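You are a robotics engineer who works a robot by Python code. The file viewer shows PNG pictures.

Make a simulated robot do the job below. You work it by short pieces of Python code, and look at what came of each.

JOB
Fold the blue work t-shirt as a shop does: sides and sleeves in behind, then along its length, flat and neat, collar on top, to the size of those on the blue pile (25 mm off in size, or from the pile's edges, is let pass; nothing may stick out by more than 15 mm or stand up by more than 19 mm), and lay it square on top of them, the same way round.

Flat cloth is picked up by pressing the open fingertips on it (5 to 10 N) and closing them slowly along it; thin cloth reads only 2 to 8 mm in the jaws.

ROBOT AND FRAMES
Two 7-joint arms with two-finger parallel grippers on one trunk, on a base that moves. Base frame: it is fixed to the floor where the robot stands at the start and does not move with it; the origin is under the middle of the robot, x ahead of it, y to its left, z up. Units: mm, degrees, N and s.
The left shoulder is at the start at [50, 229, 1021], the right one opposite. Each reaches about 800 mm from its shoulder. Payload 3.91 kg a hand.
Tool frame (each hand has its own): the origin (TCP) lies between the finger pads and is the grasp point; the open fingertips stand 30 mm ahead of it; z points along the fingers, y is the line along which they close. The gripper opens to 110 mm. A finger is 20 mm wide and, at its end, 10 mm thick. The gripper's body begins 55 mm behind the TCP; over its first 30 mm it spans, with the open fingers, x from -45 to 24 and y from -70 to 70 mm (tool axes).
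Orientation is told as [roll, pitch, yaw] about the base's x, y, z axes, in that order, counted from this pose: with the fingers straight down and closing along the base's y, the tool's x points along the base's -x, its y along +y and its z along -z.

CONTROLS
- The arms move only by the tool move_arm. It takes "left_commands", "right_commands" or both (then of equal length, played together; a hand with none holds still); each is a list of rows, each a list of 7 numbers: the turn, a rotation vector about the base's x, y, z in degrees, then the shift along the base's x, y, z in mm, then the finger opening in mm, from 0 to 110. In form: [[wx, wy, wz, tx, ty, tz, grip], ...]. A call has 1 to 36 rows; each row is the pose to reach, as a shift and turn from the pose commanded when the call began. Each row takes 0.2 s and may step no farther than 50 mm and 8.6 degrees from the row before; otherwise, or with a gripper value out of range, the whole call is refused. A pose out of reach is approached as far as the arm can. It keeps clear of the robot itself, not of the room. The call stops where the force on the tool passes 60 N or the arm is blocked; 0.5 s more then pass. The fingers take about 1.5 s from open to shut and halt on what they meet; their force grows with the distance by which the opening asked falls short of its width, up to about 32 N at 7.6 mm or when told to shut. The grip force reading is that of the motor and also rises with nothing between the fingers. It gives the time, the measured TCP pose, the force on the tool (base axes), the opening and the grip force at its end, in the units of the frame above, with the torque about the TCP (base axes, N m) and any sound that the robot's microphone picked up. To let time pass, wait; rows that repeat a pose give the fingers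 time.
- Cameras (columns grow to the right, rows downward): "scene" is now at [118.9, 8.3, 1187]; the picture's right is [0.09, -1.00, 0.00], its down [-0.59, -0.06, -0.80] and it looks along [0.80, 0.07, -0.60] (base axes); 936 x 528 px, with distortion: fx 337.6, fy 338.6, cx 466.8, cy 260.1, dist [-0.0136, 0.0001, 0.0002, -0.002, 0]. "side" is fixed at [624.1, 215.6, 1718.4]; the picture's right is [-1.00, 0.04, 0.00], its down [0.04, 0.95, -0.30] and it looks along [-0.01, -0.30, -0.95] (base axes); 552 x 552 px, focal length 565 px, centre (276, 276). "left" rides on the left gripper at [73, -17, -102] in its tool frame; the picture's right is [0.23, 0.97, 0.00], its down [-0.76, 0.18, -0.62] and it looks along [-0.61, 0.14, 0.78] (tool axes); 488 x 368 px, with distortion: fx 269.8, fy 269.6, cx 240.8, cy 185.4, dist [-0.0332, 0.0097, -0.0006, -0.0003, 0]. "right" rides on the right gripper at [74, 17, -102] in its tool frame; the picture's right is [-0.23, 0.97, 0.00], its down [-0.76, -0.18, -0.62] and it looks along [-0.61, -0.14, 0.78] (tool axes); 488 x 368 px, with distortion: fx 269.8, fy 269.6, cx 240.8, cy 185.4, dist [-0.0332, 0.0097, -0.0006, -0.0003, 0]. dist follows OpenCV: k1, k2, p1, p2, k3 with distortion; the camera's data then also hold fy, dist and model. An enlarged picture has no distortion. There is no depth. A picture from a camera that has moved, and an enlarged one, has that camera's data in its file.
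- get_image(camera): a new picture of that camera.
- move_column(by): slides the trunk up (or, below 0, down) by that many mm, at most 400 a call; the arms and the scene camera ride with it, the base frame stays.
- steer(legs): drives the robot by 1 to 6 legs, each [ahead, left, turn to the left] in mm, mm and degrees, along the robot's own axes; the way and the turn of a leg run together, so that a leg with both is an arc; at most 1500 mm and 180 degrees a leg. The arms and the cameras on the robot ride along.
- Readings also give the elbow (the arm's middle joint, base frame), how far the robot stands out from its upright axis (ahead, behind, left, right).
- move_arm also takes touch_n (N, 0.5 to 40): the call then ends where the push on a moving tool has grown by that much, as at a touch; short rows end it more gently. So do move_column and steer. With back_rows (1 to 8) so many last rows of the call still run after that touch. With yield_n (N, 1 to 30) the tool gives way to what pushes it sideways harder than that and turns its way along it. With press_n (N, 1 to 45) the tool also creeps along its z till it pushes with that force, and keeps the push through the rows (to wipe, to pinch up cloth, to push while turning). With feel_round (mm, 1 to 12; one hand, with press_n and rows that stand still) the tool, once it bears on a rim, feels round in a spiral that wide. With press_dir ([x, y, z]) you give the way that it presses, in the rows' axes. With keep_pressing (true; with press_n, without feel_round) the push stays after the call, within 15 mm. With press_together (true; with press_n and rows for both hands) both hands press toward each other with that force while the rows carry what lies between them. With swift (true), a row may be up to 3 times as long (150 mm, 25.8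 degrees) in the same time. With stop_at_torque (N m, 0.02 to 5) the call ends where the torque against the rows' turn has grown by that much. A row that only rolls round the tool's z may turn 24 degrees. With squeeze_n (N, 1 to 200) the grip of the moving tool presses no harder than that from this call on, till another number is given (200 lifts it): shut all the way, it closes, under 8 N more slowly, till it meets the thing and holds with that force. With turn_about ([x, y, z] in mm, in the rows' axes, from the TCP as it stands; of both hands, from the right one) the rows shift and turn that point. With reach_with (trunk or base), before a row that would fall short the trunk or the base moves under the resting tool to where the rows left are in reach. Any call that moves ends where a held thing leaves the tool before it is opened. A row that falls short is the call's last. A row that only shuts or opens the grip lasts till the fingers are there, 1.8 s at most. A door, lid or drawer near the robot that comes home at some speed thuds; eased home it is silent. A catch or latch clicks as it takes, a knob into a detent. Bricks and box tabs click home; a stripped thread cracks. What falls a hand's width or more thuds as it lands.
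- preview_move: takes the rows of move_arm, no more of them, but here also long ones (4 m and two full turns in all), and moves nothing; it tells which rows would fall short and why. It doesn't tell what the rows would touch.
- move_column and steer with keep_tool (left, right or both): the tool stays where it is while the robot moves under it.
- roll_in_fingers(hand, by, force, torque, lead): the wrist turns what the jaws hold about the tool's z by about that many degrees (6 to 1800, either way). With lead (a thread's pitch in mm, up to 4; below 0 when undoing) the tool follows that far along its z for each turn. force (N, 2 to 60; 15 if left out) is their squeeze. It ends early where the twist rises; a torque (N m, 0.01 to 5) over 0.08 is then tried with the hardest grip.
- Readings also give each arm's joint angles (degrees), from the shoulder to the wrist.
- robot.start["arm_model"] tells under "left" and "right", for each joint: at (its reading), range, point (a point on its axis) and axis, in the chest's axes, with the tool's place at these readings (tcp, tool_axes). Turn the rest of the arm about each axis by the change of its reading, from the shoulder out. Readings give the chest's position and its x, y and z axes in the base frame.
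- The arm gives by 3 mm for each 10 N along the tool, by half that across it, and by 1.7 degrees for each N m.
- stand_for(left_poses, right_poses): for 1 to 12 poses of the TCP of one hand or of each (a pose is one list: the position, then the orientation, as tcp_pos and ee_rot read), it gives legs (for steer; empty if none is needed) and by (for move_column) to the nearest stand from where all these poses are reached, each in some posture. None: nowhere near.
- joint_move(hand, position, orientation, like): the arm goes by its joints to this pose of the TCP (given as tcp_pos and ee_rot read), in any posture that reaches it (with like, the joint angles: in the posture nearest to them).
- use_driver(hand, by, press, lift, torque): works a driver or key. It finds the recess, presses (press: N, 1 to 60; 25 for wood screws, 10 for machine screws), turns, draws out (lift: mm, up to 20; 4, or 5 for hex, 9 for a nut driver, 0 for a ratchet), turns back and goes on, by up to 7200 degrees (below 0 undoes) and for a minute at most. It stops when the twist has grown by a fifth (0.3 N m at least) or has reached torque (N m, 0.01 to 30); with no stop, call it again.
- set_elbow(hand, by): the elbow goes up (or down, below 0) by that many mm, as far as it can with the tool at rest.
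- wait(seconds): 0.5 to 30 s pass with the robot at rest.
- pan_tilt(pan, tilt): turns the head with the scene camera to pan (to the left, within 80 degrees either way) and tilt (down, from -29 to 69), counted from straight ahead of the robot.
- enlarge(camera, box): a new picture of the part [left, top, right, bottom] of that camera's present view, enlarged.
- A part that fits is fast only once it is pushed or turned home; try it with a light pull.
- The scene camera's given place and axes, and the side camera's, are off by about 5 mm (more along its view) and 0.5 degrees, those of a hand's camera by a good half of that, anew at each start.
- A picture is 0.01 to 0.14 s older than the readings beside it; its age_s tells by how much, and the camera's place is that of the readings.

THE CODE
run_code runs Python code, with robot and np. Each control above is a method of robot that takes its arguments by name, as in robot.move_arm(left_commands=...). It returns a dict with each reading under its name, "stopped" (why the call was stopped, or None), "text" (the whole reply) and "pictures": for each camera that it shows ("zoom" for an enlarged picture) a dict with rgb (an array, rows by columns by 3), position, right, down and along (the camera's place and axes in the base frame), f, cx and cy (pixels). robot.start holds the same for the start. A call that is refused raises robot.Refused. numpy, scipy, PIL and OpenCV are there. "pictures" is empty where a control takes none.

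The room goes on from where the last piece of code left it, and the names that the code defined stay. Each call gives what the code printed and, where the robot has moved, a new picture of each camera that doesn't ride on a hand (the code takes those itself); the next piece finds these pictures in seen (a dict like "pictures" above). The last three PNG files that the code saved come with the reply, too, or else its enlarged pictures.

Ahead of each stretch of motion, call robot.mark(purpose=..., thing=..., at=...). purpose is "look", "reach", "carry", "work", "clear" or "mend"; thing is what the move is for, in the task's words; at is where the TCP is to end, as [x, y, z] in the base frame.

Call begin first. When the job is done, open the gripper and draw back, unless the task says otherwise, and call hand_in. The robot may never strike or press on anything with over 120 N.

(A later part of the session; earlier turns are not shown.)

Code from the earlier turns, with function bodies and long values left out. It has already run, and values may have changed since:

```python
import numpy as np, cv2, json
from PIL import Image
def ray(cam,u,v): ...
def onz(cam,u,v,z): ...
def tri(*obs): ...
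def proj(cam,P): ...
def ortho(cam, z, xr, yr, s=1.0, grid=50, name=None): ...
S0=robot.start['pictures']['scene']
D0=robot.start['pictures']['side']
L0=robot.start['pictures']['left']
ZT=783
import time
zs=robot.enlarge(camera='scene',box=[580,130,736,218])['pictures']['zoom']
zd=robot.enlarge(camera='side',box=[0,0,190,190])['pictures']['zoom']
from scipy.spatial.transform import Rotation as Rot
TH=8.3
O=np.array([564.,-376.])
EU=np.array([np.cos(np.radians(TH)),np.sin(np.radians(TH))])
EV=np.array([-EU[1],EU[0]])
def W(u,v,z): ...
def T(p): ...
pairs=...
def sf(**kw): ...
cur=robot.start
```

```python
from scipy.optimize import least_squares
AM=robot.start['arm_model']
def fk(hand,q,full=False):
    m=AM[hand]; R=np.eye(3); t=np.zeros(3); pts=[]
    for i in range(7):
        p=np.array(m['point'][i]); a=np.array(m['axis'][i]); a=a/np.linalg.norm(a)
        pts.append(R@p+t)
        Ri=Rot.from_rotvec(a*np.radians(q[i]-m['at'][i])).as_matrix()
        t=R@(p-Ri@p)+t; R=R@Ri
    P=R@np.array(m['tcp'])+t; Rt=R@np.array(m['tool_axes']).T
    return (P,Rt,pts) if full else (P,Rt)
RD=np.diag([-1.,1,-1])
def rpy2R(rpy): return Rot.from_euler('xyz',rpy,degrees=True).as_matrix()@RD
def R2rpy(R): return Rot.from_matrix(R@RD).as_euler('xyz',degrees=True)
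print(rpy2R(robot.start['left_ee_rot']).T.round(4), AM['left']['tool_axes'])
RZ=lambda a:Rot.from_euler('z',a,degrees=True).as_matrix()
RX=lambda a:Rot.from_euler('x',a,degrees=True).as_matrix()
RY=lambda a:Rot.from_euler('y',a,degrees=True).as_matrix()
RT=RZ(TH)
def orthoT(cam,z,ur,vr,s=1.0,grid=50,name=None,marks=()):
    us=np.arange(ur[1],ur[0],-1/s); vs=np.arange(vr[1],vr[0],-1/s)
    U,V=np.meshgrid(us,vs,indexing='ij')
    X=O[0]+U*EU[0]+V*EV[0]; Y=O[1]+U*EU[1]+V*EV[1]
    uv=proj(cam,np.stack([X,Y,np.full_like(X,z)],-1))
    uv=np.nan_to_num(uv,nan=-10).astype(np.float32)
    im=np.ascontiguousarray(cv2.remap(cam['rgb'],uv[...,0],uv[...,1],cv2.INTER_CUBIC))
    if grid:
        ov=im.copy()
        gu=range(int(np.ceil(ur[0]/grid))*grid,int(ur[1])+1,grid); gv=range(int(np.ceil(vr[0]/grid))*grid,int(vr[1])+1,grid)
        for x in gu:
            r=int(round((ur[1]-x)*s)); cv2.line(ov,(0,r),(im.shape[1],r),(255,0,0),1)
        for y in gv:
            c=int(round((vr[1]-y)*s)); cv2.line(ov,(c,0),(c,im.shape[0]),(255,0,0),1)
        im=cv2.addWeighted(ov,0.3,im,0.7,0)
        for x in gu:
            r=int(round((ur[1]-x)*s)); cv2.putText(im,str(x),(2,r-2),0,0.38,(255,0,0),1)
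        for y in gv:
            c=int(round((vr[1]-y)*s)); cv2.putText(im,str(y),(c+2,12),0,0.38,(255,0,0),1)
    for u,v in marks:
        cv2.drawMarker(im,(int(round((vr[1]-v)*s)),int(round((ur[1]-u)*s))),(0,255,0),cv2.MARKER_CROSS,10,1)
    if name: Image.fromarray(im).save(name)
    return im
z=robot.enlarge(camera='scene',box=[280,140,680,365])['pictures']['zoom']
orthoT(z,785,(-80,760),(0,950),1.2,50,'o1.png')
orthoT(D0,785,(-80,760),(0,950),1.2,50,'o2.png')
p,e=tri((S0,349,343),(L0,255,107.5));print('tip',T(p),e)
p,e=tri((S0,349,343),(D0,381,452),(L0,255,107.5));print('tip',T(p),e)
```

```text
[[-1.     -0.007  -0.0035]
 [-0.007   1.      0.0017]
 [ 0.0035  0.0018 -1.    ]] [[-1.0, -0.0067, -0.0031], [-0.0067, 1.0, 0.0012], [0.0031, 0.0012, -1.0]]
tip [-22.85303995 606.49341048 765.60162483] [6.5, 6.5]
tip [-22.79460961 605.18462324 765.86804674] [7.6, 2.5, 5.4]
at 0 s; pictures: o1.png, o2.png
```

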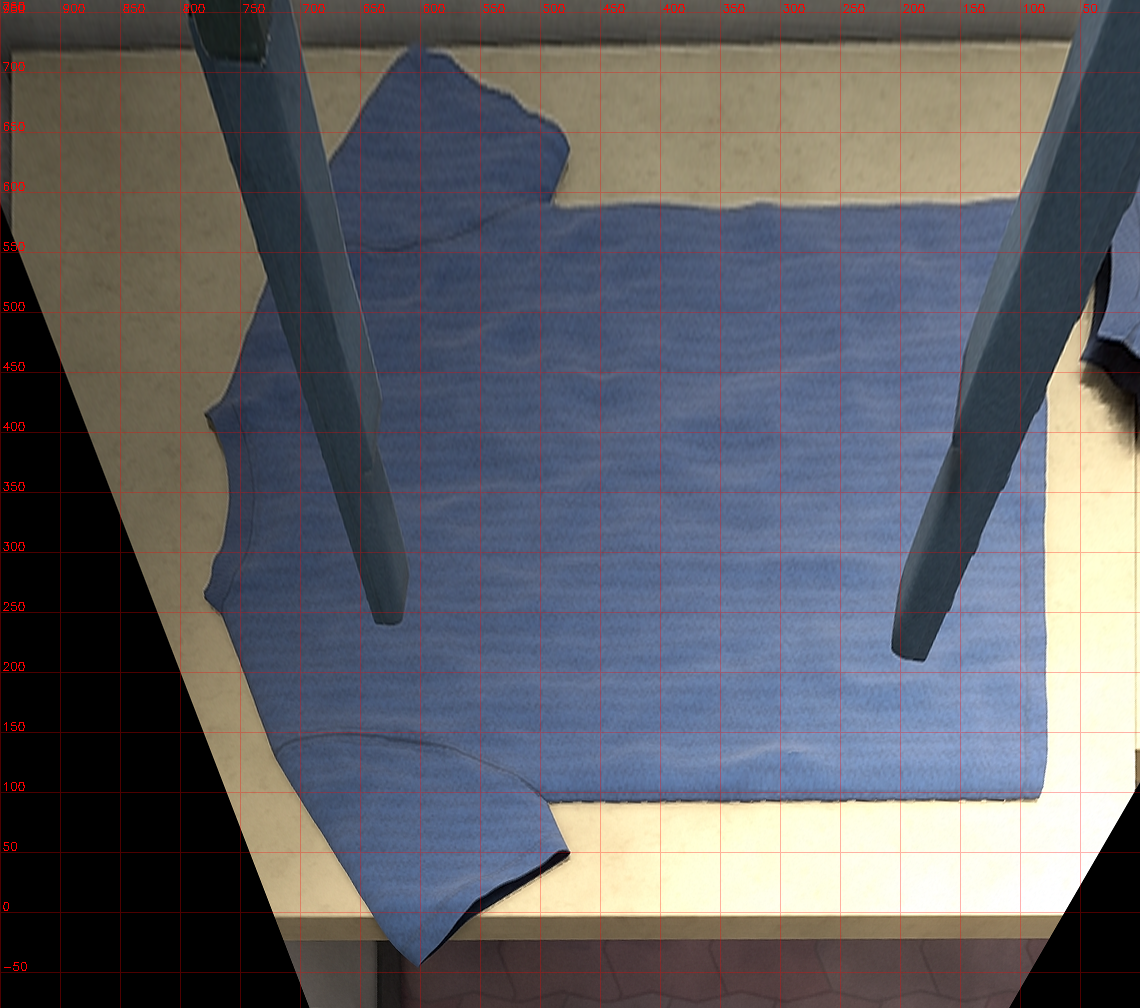

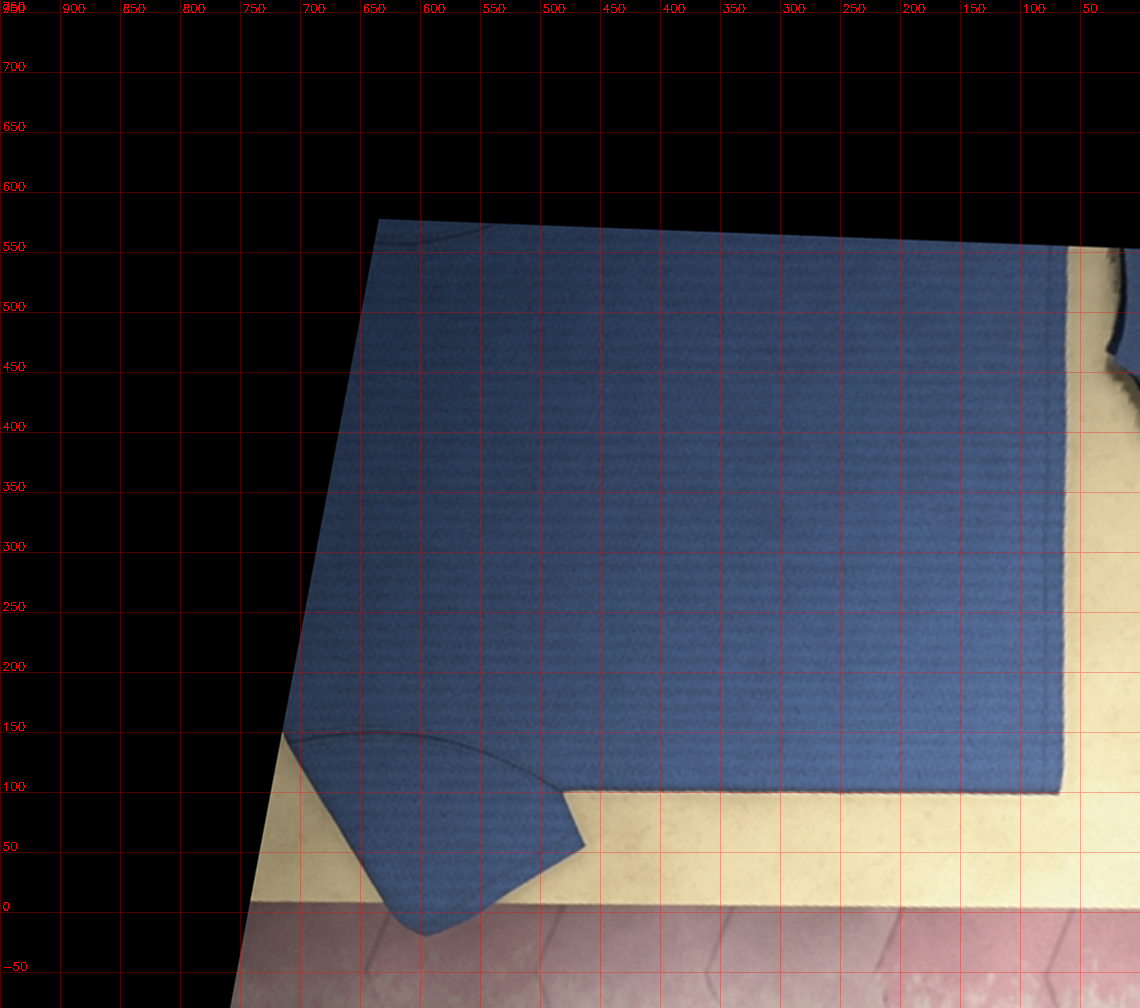

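```python
def ik(hand,P,R,q0,wq=0.02):
    # P,R in chest frame
    lo=np.array(AM[hand]['range'])[:,0]+2; hi=np.array(AM[hand]['range'])[:,1]-2
    q0=np.clip(np.array(q0,float),lo+1e-3,hi-1e-3)
    def f(q):
        p,r=fk(hand,q); return np.r_[p-P,200*Rot.from_matrix(r@R.T).as_rotvec(),wq*(q-q0)]
    s=least_squares(f,q0,bounds=(lo,hi))
    return s.x,np.linalg.norm(s.fun[:6])
def chest(stand,P,R):
    # stand=(u,v,heading,z); P,R in table frame
    Rc=RZ(stand[2]); return Rc.T@(np.array(P,float)-np.array([stand[0],stand[1],stand[3]])),Rc.T@R
def simpath(hand,stand,poses,q0,verbose=True):
    q=np.array(q0,float)
    for P,rpy in poses:
        p,r=chest(stand,P,rpy2R(rpy)); q,e=ik(hand,p,r,q)
        el=RZ(stand[2])@fk(hand,q,True)[2][3]+np.array([stand[0],stand[1],stand[3]])
        if verbose: print(hand,np.round(P),rpy,'err %.1f'%e,q.round(),'elbow',el.round())
    return q
st=(-385,345,0,1021)
simpath('left',st,[((-50,610,950),(0,0,45)),((40,615,815),(0,0,90)),((-120,615,825),(0,0,90)),((50,615,980),(0,0,90)),((220,615,820),(0,0,90))],AM['left']['at'])
simpath('right',st,[((0,150,950),(0,0,-45)),((120,105,815),(0,0,-90)),((-40,105,825),(0,0,-90)),((50,105,900),(0,0,-90)),((140,105,820),(0,0,-90))],AM['right']['at'])
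```

```text
left [-50 610 950] (0, 0, 45) err 0.0 [ 137.   66. -118.  126.  -66.   92.  -79.] elbow [-231.  849. 1120.]
left [ 40 615 815] (0, 0, 90) err 0.0 [ 117.   55. -127.  111.  -80.   71.  -40.] elbow [-160.  819. 1097.]
left [-120  615  825] (0, 0, 90) err 12.8 [ 123.   77. -127.  142.  -87.   82.  -28.] elbow [-257.  873. 1057.]
left [ 50 615 980] (0, 0, 90) err 0.0 [ 129.   54. -113.  102.  -67.   94.  -45.] elbow [-175.  812. 1139.]
left [220 615 820] (0, 0, 90) err 0.0 [ 100.   30. -115.   56.  -71.   79.  -67.] elbow [ -60.  712. 1062.]
right [  0 150 950] (0, 0, -45) err 0.0 [ 132.   48. -117.  116.  -63.   84.  -75.] elbow [-164. -101. 1163.]
right [120 105 815] (0, 0, -90) err 0.0 [ 113.   40. -128.   91.  -71.   69.  -48.] elbow [-102.  -70. 1109.]
right [-40 105 825] (0, 0, -90) err 0.0 [ 125.   59. -131.  130.  -83.   71.  -27.] elbow [-185. -141. 1110.]
right [ 50 105 900] (0, 0, -90) err 0.0 [ 126.   49. -123.  108.  -70.   79.  -40.] elbow [-156. -109. 1139.]
right [140 105 820] (0, 0, -90) err 0.0 [ 111.   38. -124.   85.  -71.   71.  -51.] elbow [ -93.  -62. 1100.]
at 0 s; pictures: none, as the robot has not moved
```

```python
def upd(r):
    global cur
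    cur=r; return r
def stand_now():
    x,y,h=cur['robot x, y, heading']; t=T([x,y,0]); return np.array([t[0],t[1],h-TH,cur['chest position'][2]])
def leg_to(u,v,h):
    s=stand_now(); dh=h-s[2]; d=np.array([u-s[0],v-s[1],0])
    d=RZ(-(s[2]+dh/2))@d
    a=np.radians(dh); k=1 if abs(a)<1e-6 else (a/2)/np.sin(a/2)
    return [round(d[0]*k,1),round(d[1]*k,1),round(dh,1)]
def tp(hand): return T(cur[hand+'_tcp_pos'])
def tR(hand): return RT.T@rpy2R(cur[hand+'_ee_rot'])
def show(r=None):
    r=r or cur
    print('t',r['time'],'stopped',r['stopped'],'stand',stand_now().round(1))
    for h in ['left','right']:
        print(h,'tcp',tp(h).round(1),'rpy',R2rpy(tR(h)).round(1),'F',(RT.T@np.array(r[h+'_wrist_force'])).round(1),'open',r[h+'_opening'],'gf',r[h+'_gripper_force'],'elb',T(r[h+'_elbow']).round(),'q',np.round(r[h+'_joint angles']))
leg=leg_to(-405,315,0); print(leg)
robot.mark(purpose='reach',thing='blue work t-shirt',at=list(W(40,615,815)))
upd(robot.steer(legs=[leg])); show(); print(cur['text'])
```

```text
[np.float64(109.6), np.float64(-133.4), np.float64(8.2)]
t 1.9 stopped None stand [-4.0440e+02  3.1350e+02 -2.0000e-01  1.0215e+03]
left tcp [ -23.8  487.6 1050.6] rpy [ 0.1 -0.2  0. ] F [-0.3 -0.1 -0.1] open 110.0 gf 0.0 elb [-183.  738. 1193.] q [ 137.   43. -107.  106.  -54.   97. -119.]
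right tcp [ -73.3  203.9 1091.3] rpy [ 0.4  0.1 -0.3] F [-0.2  0.1  0. ] open 110.0 gf 0.0 elb [-181.  -71. 1223.] q [ 139.   34.  -98.  105.  -45.   98. -108.]
time: 1.9
left_tcp_pos: [470.1, 103.1, 1050.6]
left_ee_rot: [0.1, -0.2, 8.3]
left_wrist_force: [-0.3, -0.1, -0.1]
left_moment: [0.02, -0.03, -0.01]
left_opening: 110.0
left_gripper_force: 0.0
left_joint angles: [136.7, 42.7, -106.6, 105.8, -53.7, 96.9, -119.3]
left_elbow: [276.0, 327.9, 1193.0]
right_tcp_pos: [462.0, -184.8, 1091.3]
right_ee_rot: [0.4, 0.1, 8.0]
right_wrist_force: [-0.2, 0.1, 0.0]
right_moment: [0.0, -0.03, 0.0]
right_opening: 110.0
right_gripper_force: 0.0
right_joint angles: [139.3, 33.8, -98.3, 105.1, -45.3, 98.1, -108.4]
right_elbow: [394.9, -472.9, 1223.0]
trunk travel left (down, up): [-241.0, 262.0]
robot x, y, heading: [118.6, -124.2, 8.1]
stands out: [420.0, 300.0, 490.0, 450.0]
chest position: [117.0, -123.3, 1021.5]
chest axes: [[0.9905, 0.1372, 0.0002], [-0.1372, 0.9905, -0.0003], [-0.0002, 0.0002, 1.0]]
head pan, tilt: [5.3, 36.6]
at 2 s; pictures: scene, side
```

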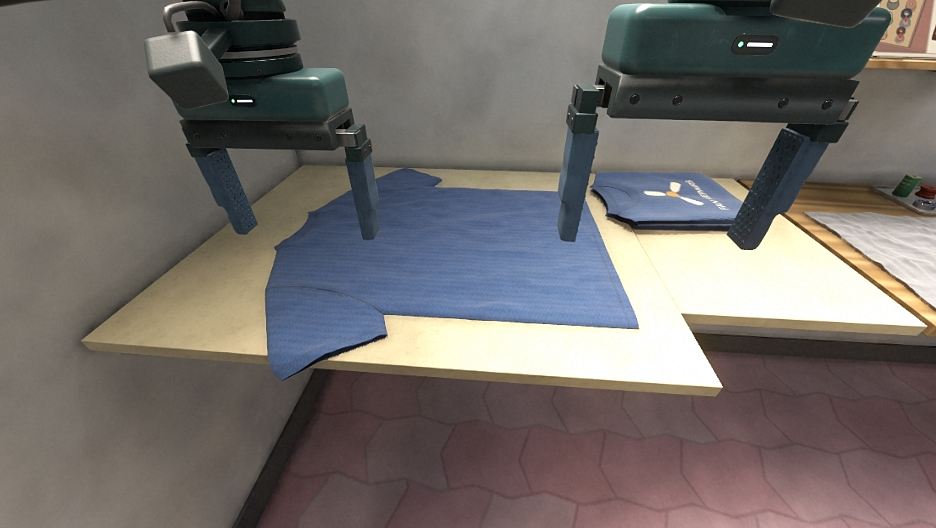

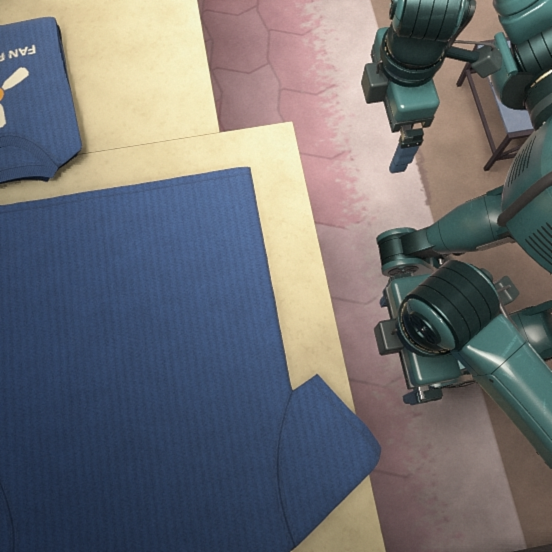

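```python
np.set_printoptions(suppress=True,linewidth=160)
from scipy.spatial.transform import Slerp
from scipy.interpolate import PchipInterpolator
def rows_from(hand,poses):
    # poses: list of (P table frame, R table frame, grip)
    P0=tp(hand); R0=tR(hand); out=[]
    for P,R,g in poses:
        w=RT@Rot.from_matrix(R@R0.T).as_rotvec(degrees=True); t=RT@(np.array(P,float)-P0)
        out.append([float(x) for x in np.r_[w,t,np.clip(g,0,110)]])
    return out
def ease(s,a=0.25):
    # trapezoid speed profile
    v=1/(1-a)
    return np.where(s<a,v*s*s/(2*a),np.where(s>1-a,1-v*(1-s)**2/(2*a),v*(s-a/2)))
def path(hand,way,n,g0=None,a=0.25,ts=None):
    # way: list of (P,rpy or R,grip); smooth through them in n rows
    Ps=[tp(hand)]+[np.array(w[0],float) for w in way]
    Rs=[tR(hand)]+[(rpy2R(w[1]) if np.ndim(w[1])==1 else w[1]) for w in way]
    gs=[cur[hand+'_opening'] if g0 is None else g0]+[w[2] for w in way]
    if ts is None:
        d=[max(np.linalg.norm(Ps[i+1]-Ps[i]),5.8*np.degrees(Rot.from_matrix(Rs[i+1]@Rs[i].T).magnitude()),1e-3) for i in range(len(way))]
        t=np.r_[0,np.cumsum(d)]/sum(d)
    else: t=np.r_[0,ts]
    s=np.arange(1,n+1)/n
    if a: s=ease(s,a)
    s=np.clip(s,0,1)
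    P=PchipInterpolator(t,np.array(Ps))(s); R=Slerp(t,Rot.from_matrix(np.array(Rs)))(np.clip(s,t[0],t[-1])).as_matrix(); g=np.interp(s,t,gs)
    return list(zip(P,R,g))
def go(L=None,R=None,preview=False,**kw):
    a={}
    if L is not None: a['left_commands']=rows_from('left',L)
    if R is not None: a['right_commands']=rows_from('right',R)
    if preview:
        t=robot.preview_move(**a)['text']; print(t); return t
    r=upd(robot.move_arm(**a,**kw)); show(); 
    extra=[l for l in r['text'].split('\n') if not any(l.startswith(k) for k in ('time','left_','right_','trunk travel','robot x','stands out','chest','head pan'))]
    if extra: print(extra)
    return r
def pics(cams=('left','right'),name='h.png',sc=1.5):
    out={}
    for c in cams: out[c]=robot.get_image(camera=c)['pictures'][c]
    im=np.hstack([out[c]['rgb'] for c in cams]); Image.fromarray(im).resize((int(im.shape[1]*sc),int(im.shape[0]*sc)),Image.LANCZOS).save(name)
    return out
def zoom(cam,box,name=None):
    z=robot.enlarge(camera=cam,box=[int(b) for b in box])['pictures']['zoom']
    if name: Image.fromarray(z['rgb']).save(name)
    return z
S1=seen['scene']
zp1=zoom('scene',[580,160,760,250],'z1.png')
L=path('left',[((42,612,850),(0,0,90),50)],15); R=path('right',[((128,100,850),(0,0,-90),50)],15)
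t=go(L,R,preview=True)
if 'every row' in t:
    robot.mark(purpose='reach',thing='near sleeve and hem corner of the blue t-shirt',at=list(W(42,612,815)))
    go(L,R); H=pics()
```

```text
every row is in reach
t 5.5 stopped None stand [-404.1  313.1   -0.2 1021.1]
left tcp [ 42.8 611.6 849.9] rpy [-0.1  0.1 89.8] F [-0.3  0.  -0.2] open 50.0 gf 0.0 elb [-189.  795. 1100.] q [ 119.   58. -124.  105.  -77.   78.  -48.]
right tcp [128.5  99.2 850. ] rpy [  0.    0.1 -90. ] F [ 0.   0.2 -0.2] open 49.6 gf 0.1 elb [-106.  -71. 1120.] q [ 114.   33. -125.   82.  -66.   73.  -51.]
["left joints allow a turn about the tool's z of: [120.0, -220.0]", "right joints allow a turn about the tool's z of: [230.0, -120.0]"]
at 6 s; pictures: scene, side, z1.png, h.png
```

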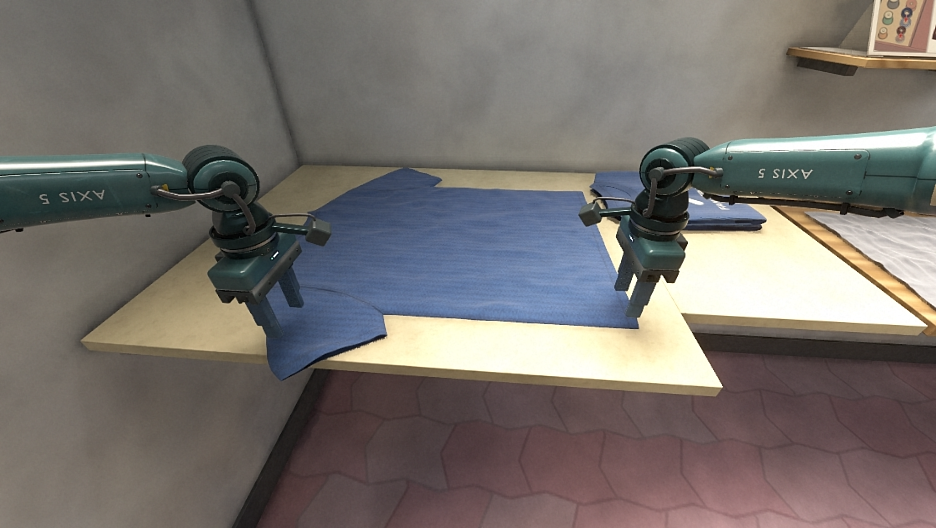

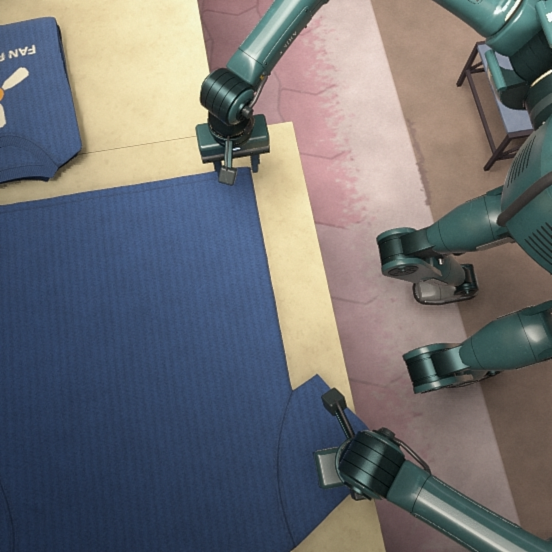

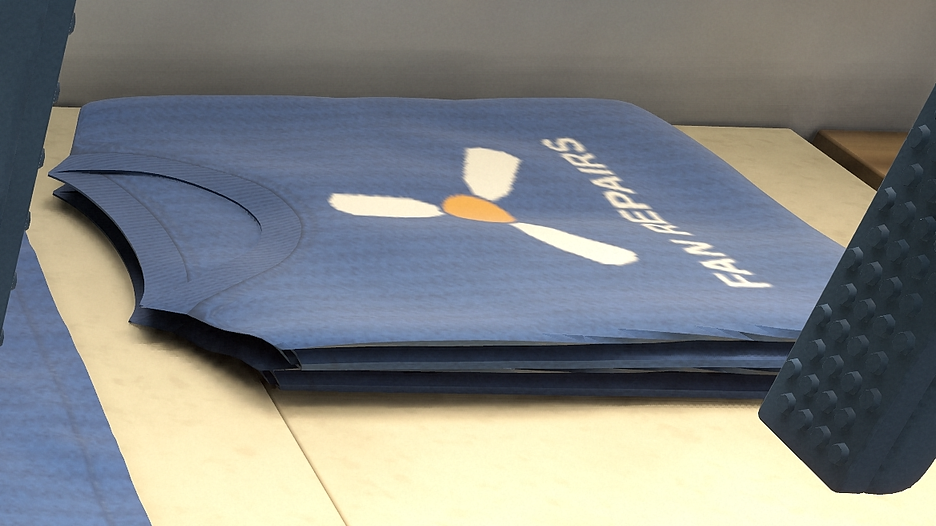

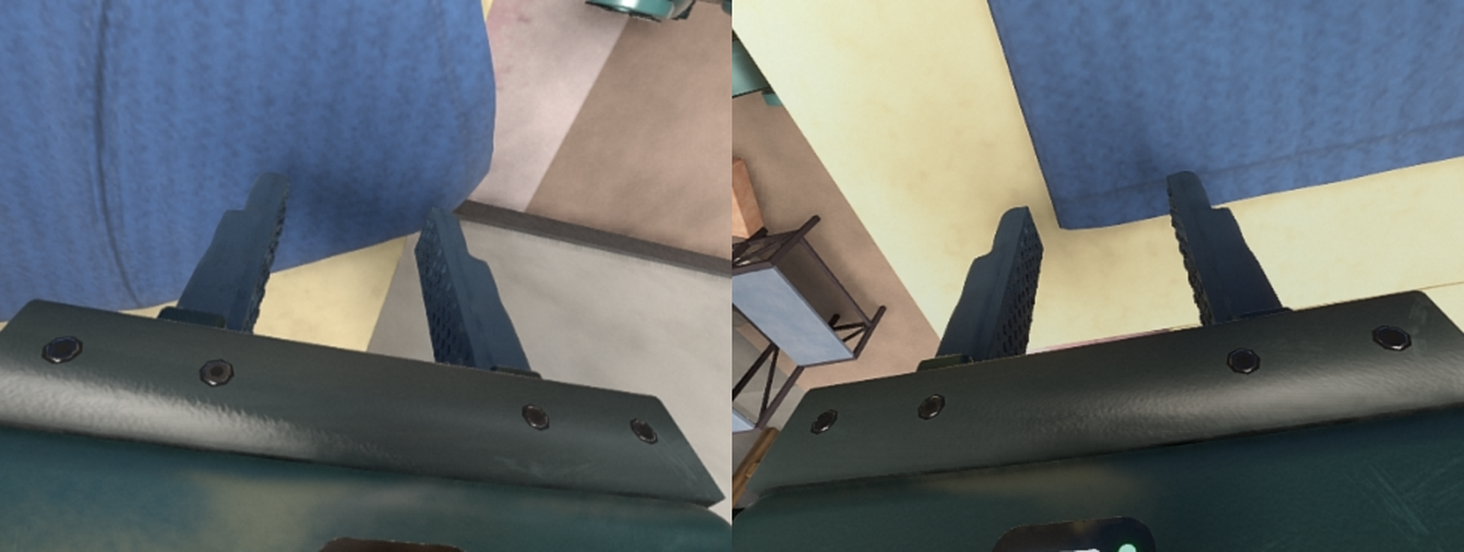

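```python
print('hem corner', [ (T(p).round(1),e) for p,e in [tri((H['right'],(1058-732)/1.5,228/1.5),(S1,638.5,328.5)),tri((H['right'],(1058-732)/1.5,228/1.5),(D0,250,167))]])
print('shoulder', [ (T(p).round(1),e) for p,e in [tri((H['left'],141/1.5,306/1.5),(S1,266,288))]])
a=orthoT(H['left'],785,(-60,160),(520,760),2.5,20,None,marks=[(42-30,612),(42+30,612)])
b=orthoT(H['right'],785,(0,220),(0,240),2.5,20,None,marks=[(128-30,100),(128+30,100)])
Image.fromarray(np.hstack([a,b])).save('o1.png')
orthoT(zp1,818,(340,740),(-350,100),2,50,'o2.png');
```

```text
hem corner [(array([104.5,  74.7, 777.1]), [2.7, 2.7]), (array([ 95.4,  47.8, 740.7]), [2.6, 2.6])]
shoulder [(array([158.4, 739.5, 763.9]), [1.5, 1.5])]
at 6 s; pictures: o1.png, o2.png
```

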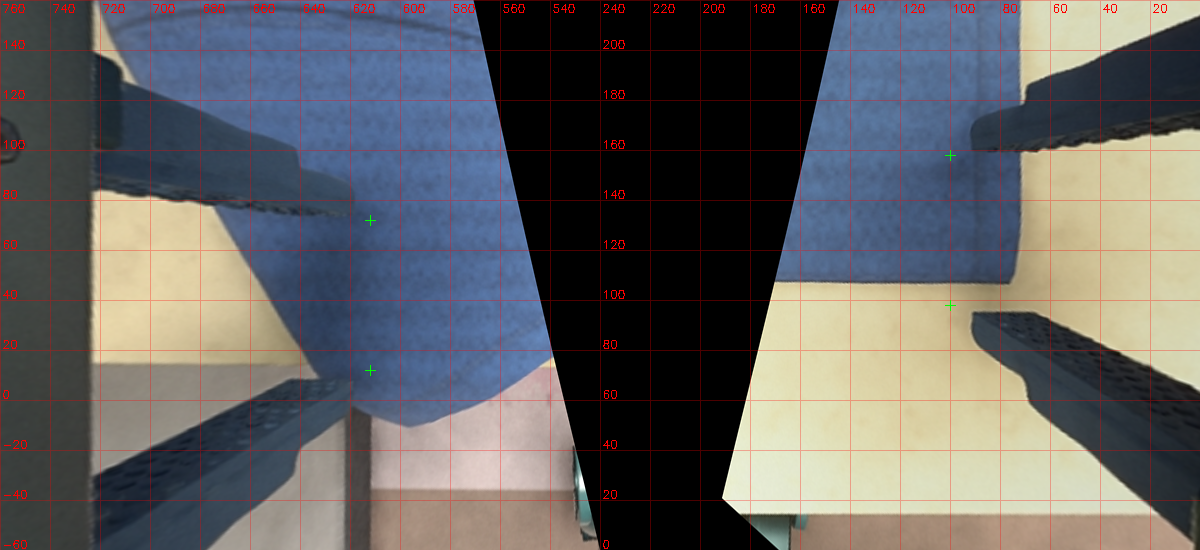

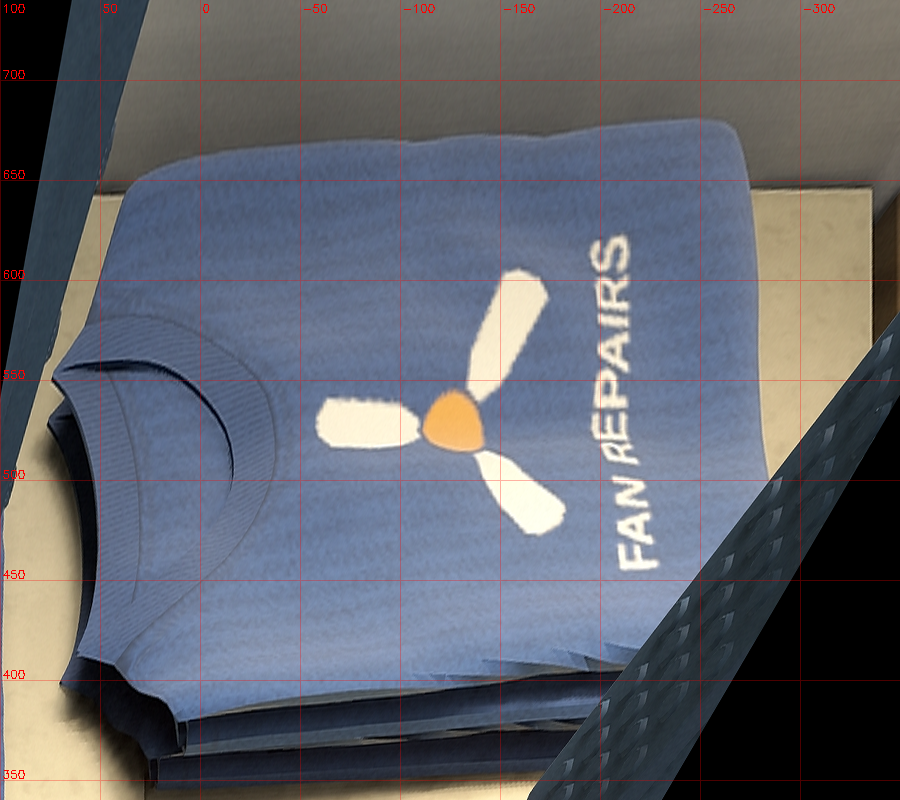

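```python
def hold(hand,gs):
    return [[0,0,0,0,0,0,float(g)] for g in gs]
go(path('left',[((47,612,822),(0,0,90),46)],4),path('right',[((139,95,822),(0,0,-90),46)],4))
t0=time.time()
r=upd(robot.move_arm(left_commands=hold('left',[46]*8),right_commands=hold('right',[46]*8),press_n=7)); show(); print(r['text'][-600:]); print(time.time()-t0)
H=pics()
```

```text
t 6.8 stopped None stand [-404.1  313.1   -0.2 1021.1]
left tcp [ 46.3 612.1 822.5] rpy [-0.1  0.1 90.3] F [-0.4 -0.   0. ] open 46.9 gf 0.0 elb [-182.  792. 1090.] q [ 116.   57. -125.  104.  -79.   74.  -48.]
right tcp [138.9  95.3 822.1] rpy [ -0.1   0.2 -89.9] F [0. 0. 0.] open 46.5 gf 0.0 elb [ -98.  -66. 1104.] q [ 110.   32. -125.   79.  -67.   71.  -52.]
["left joints allow a turn about the tool's z of: [120.0, -220.0]", "right joints allow a turn about the tool's z of: [230.0, -120.0]"]
t 8.5 stopped None stand [-404.1  313.1   -0.2 1021.2]
left tcp [ 46.8 612.  810.6] rpy [-0.2  0.1 90.3] F [-0.4  0.9  6.8] open 44.3 gf 1.2 elb [-179.  791. 1086.] q [ 114.   57. -125.  104.  -80.   73.  -47.]
right tcp [138.5  95.9 815.9] rpy [  0.4  -0.2 -90.1] F [-0.4 -0.8  7.4] open 46.4 gf 0.0 elb [ -96.  -65. 1101.] q [ 110.   31. -125.   79.  -68.   70.  -52.]

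right_moment: [-0.02, -0.12, -0.02]
right_opening: 46.4
right_gripper_force: 0.0
right_joint angles: [109.5, 31.4, -125.4, 79.2, -68.1, 69.7, -51.6]
right_elbow: [478.1, -454.0, 1101.0]
left joints allow a turn about the tool's z of: [120.0, -220.0]
right joints allow a turn about the tool's z of: [230.0, -120.0]
trunk travel left (down, up): [-241.0, 262.0]
robot x, y, heading: [118.9, -124.5, 8.1]
stands out: [600.0, 300.0, 550.0, 450.0]
chest position: [116.8, -123.7, 1021.2]
chest axes: [[0.9905, 0.1373, 0.0012], [-0.1373, 0.9905, 0.0], [-0.0012, -0.0002, 1.0]]
head pan, tilt: [5.3, 36.6]
24.98034644126892
at 9 s; pictures: scene, side, h.png
```

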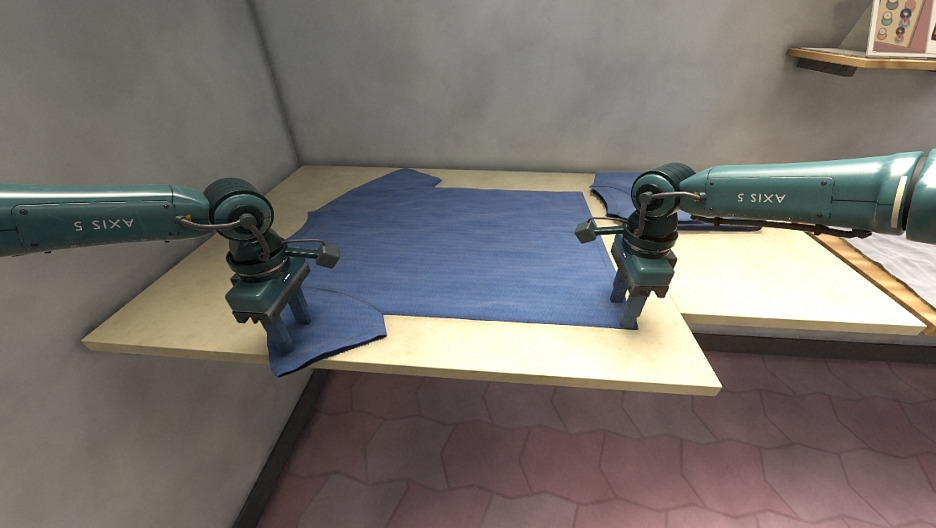

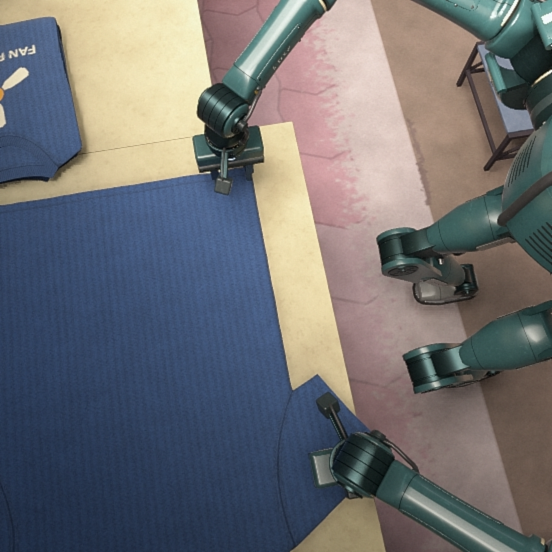

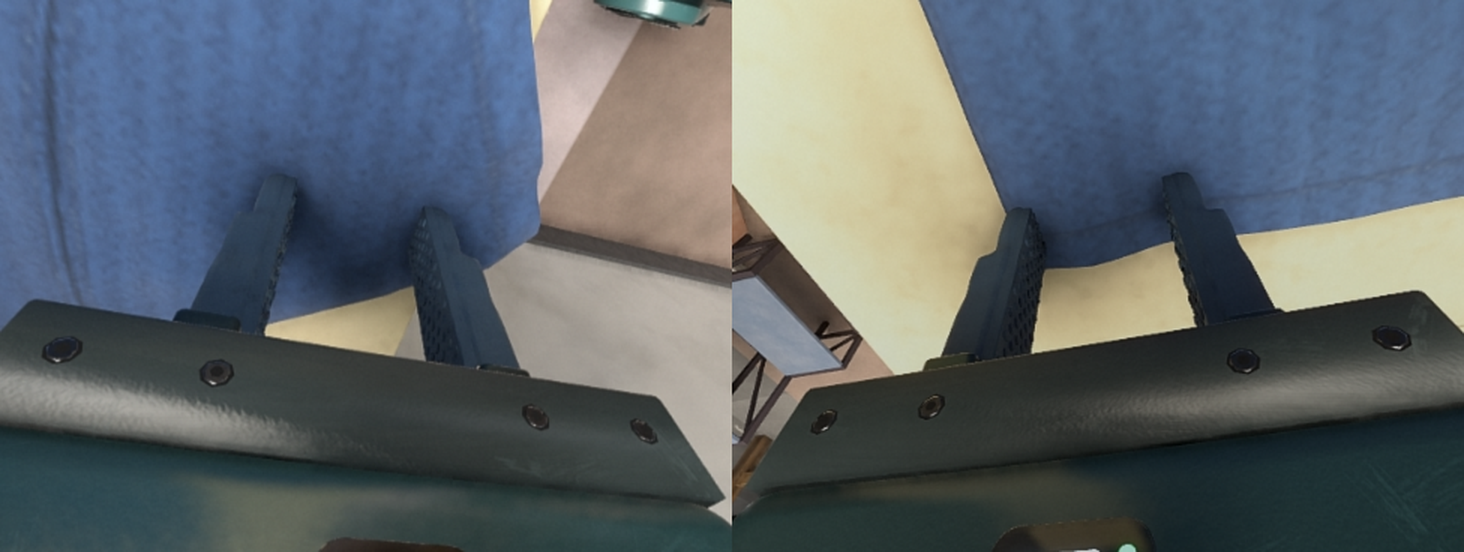

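```python
robot.mark(purpose='work',thing='pinch the near sleeve and hem corner of the blue t-shirt',at=list(cur['left_tcp_pos']))
gs=[41,36,31,26,21,16,11,6,0,0,0]
r=upd(robot.move_arm(left_commands=hold('left',gs),right_commands=hold('right',gs),press_n=7)); show()
H=pics()
zoom('scene',[200,250,420,390],'z1.png');zoom('scene',[540,250,700,350],'z2.png');
```

```text
t 17.3 stopped None stand [-404.1  313.1   -0.2 1021.2]
left tcp [ 47.3 611.6 810.7] rpy [-0.1  0.1 90.2] F [ 1.4 -0.9  7. ] open 3.2 gf 32.4 elb [-179.  791. 1085.] q [ 114.   57. -125.  104.  -80.   73.  -48.]
right tcp [138.5  96.  816.1] rpy [  0.3   0.  -90.1] F [-1.   1.4  7.1] open 5.5 gf 4.7 elb [ -96.  -65. 1101.] q [ 109.   32. -125.   79.  -68.   70.  -52.]
at 17 s; pictures: scene, side, h.png, z1.png, z2.png
```

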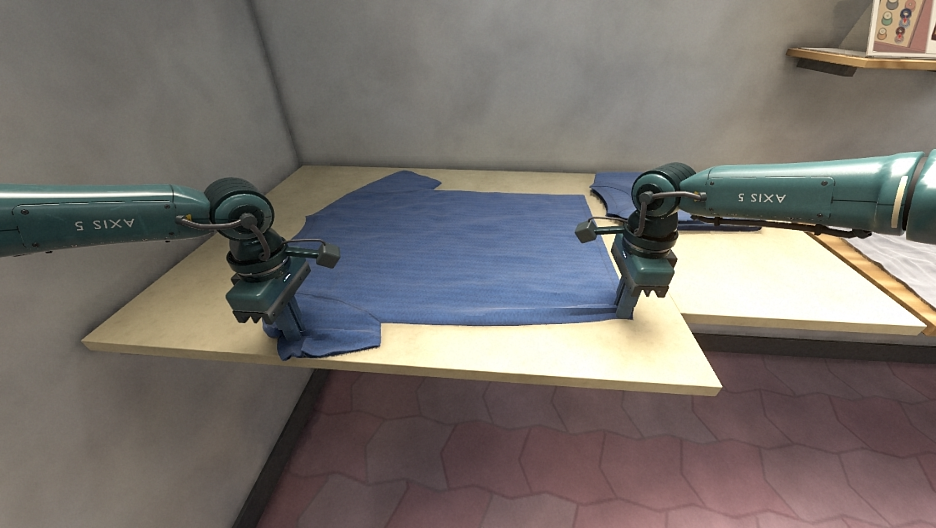

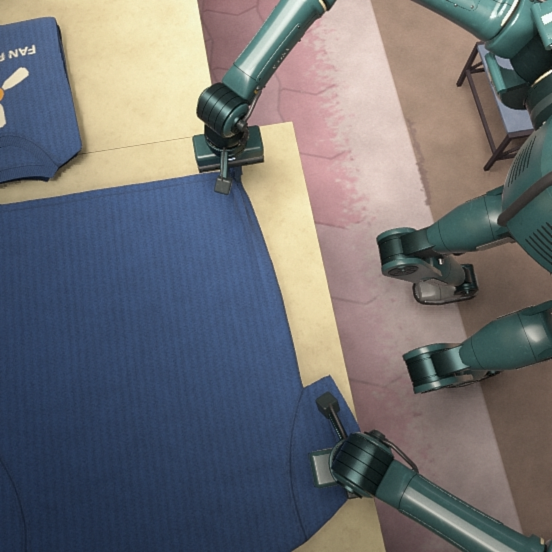

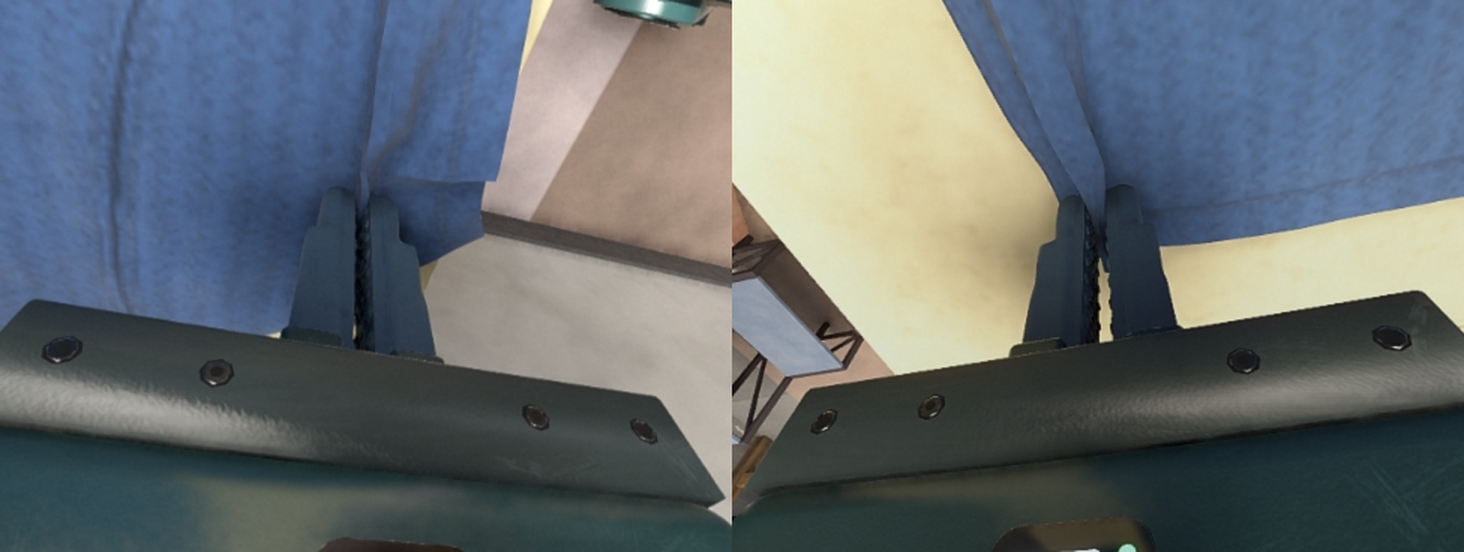

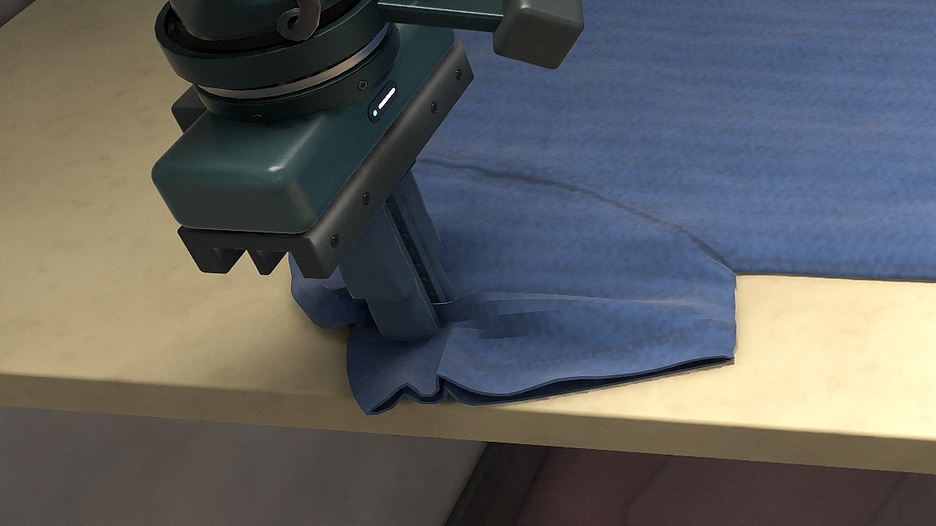

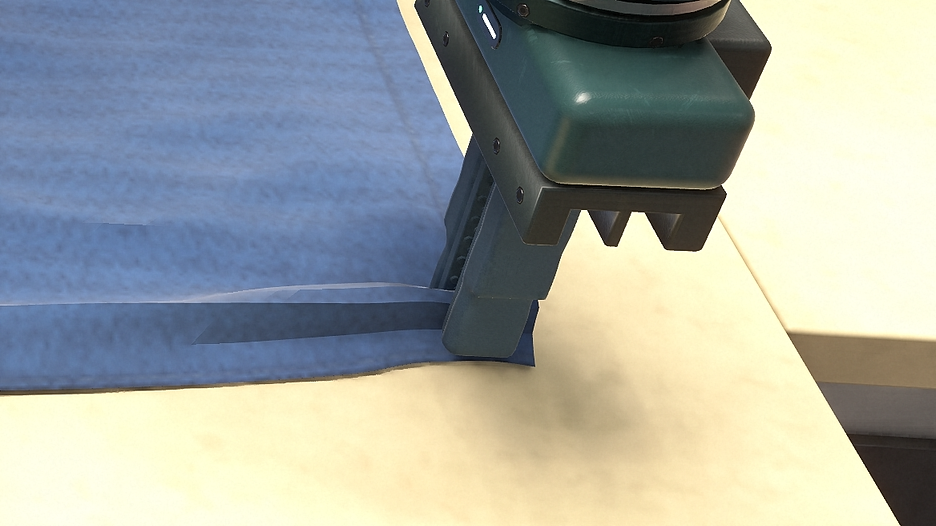

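```python
L=path('left',[((40,612,820),(0,0,90),0),((-88,612,821),(0,0,90),0)],12,g0=0); R=path('right',[((131,95,825),(0,0,-90),0),((3,95,826),(0,0,-90),0)],12,g0=0)
t=go(L,R,preview=True)
if 'every row' in t:
    robot.mark(purpose='work',thing='draw the blue t-shirt nearer',at=list(W(-88,612,821)))
    go(L,R); H=pics()
    z=zoom('scene',[150,150,730,476])
    orthoT(z,783,(-120,640),(0,950),1.2,50,'o1.png')
    orthoT(robot.get_image(camera='side')['pictures']['side'],783,(-120,640),(0,950),1.2,50,'o2.png')
```

```text
every row is in reach
t 20.2 stopped None stand [-404.1  313.1   -0.2 1020.9]
left tcp [-88.6 612.7 816.8] rpy [ 0.1  0.1 90.3] F [ 0.6 -0.3 -0.2] open 3.2 gf 32.0 elb [-277.  843. 1046.] q [ 117.   79. -122.  134.  -90.   82.  -35.]
right tcp [  3.6  94.6 822.5] rpy [ -0.3  -0.3 -90.1] F [ 0.3  0.4 -0.3] open 5.1 gf 3.9 elb [-159. -141. 1103.] q [ 115.   49. -123.  115.  -80.   72.  -31.]
["left joints allow a turn about the tool's z of: [130.0, -200.0]", "right joints allow a turn about the tool's z of: [210.0, -140.0]"]
at 20 s; pictures: scene, side, h.png, o1.png, o2.png
```

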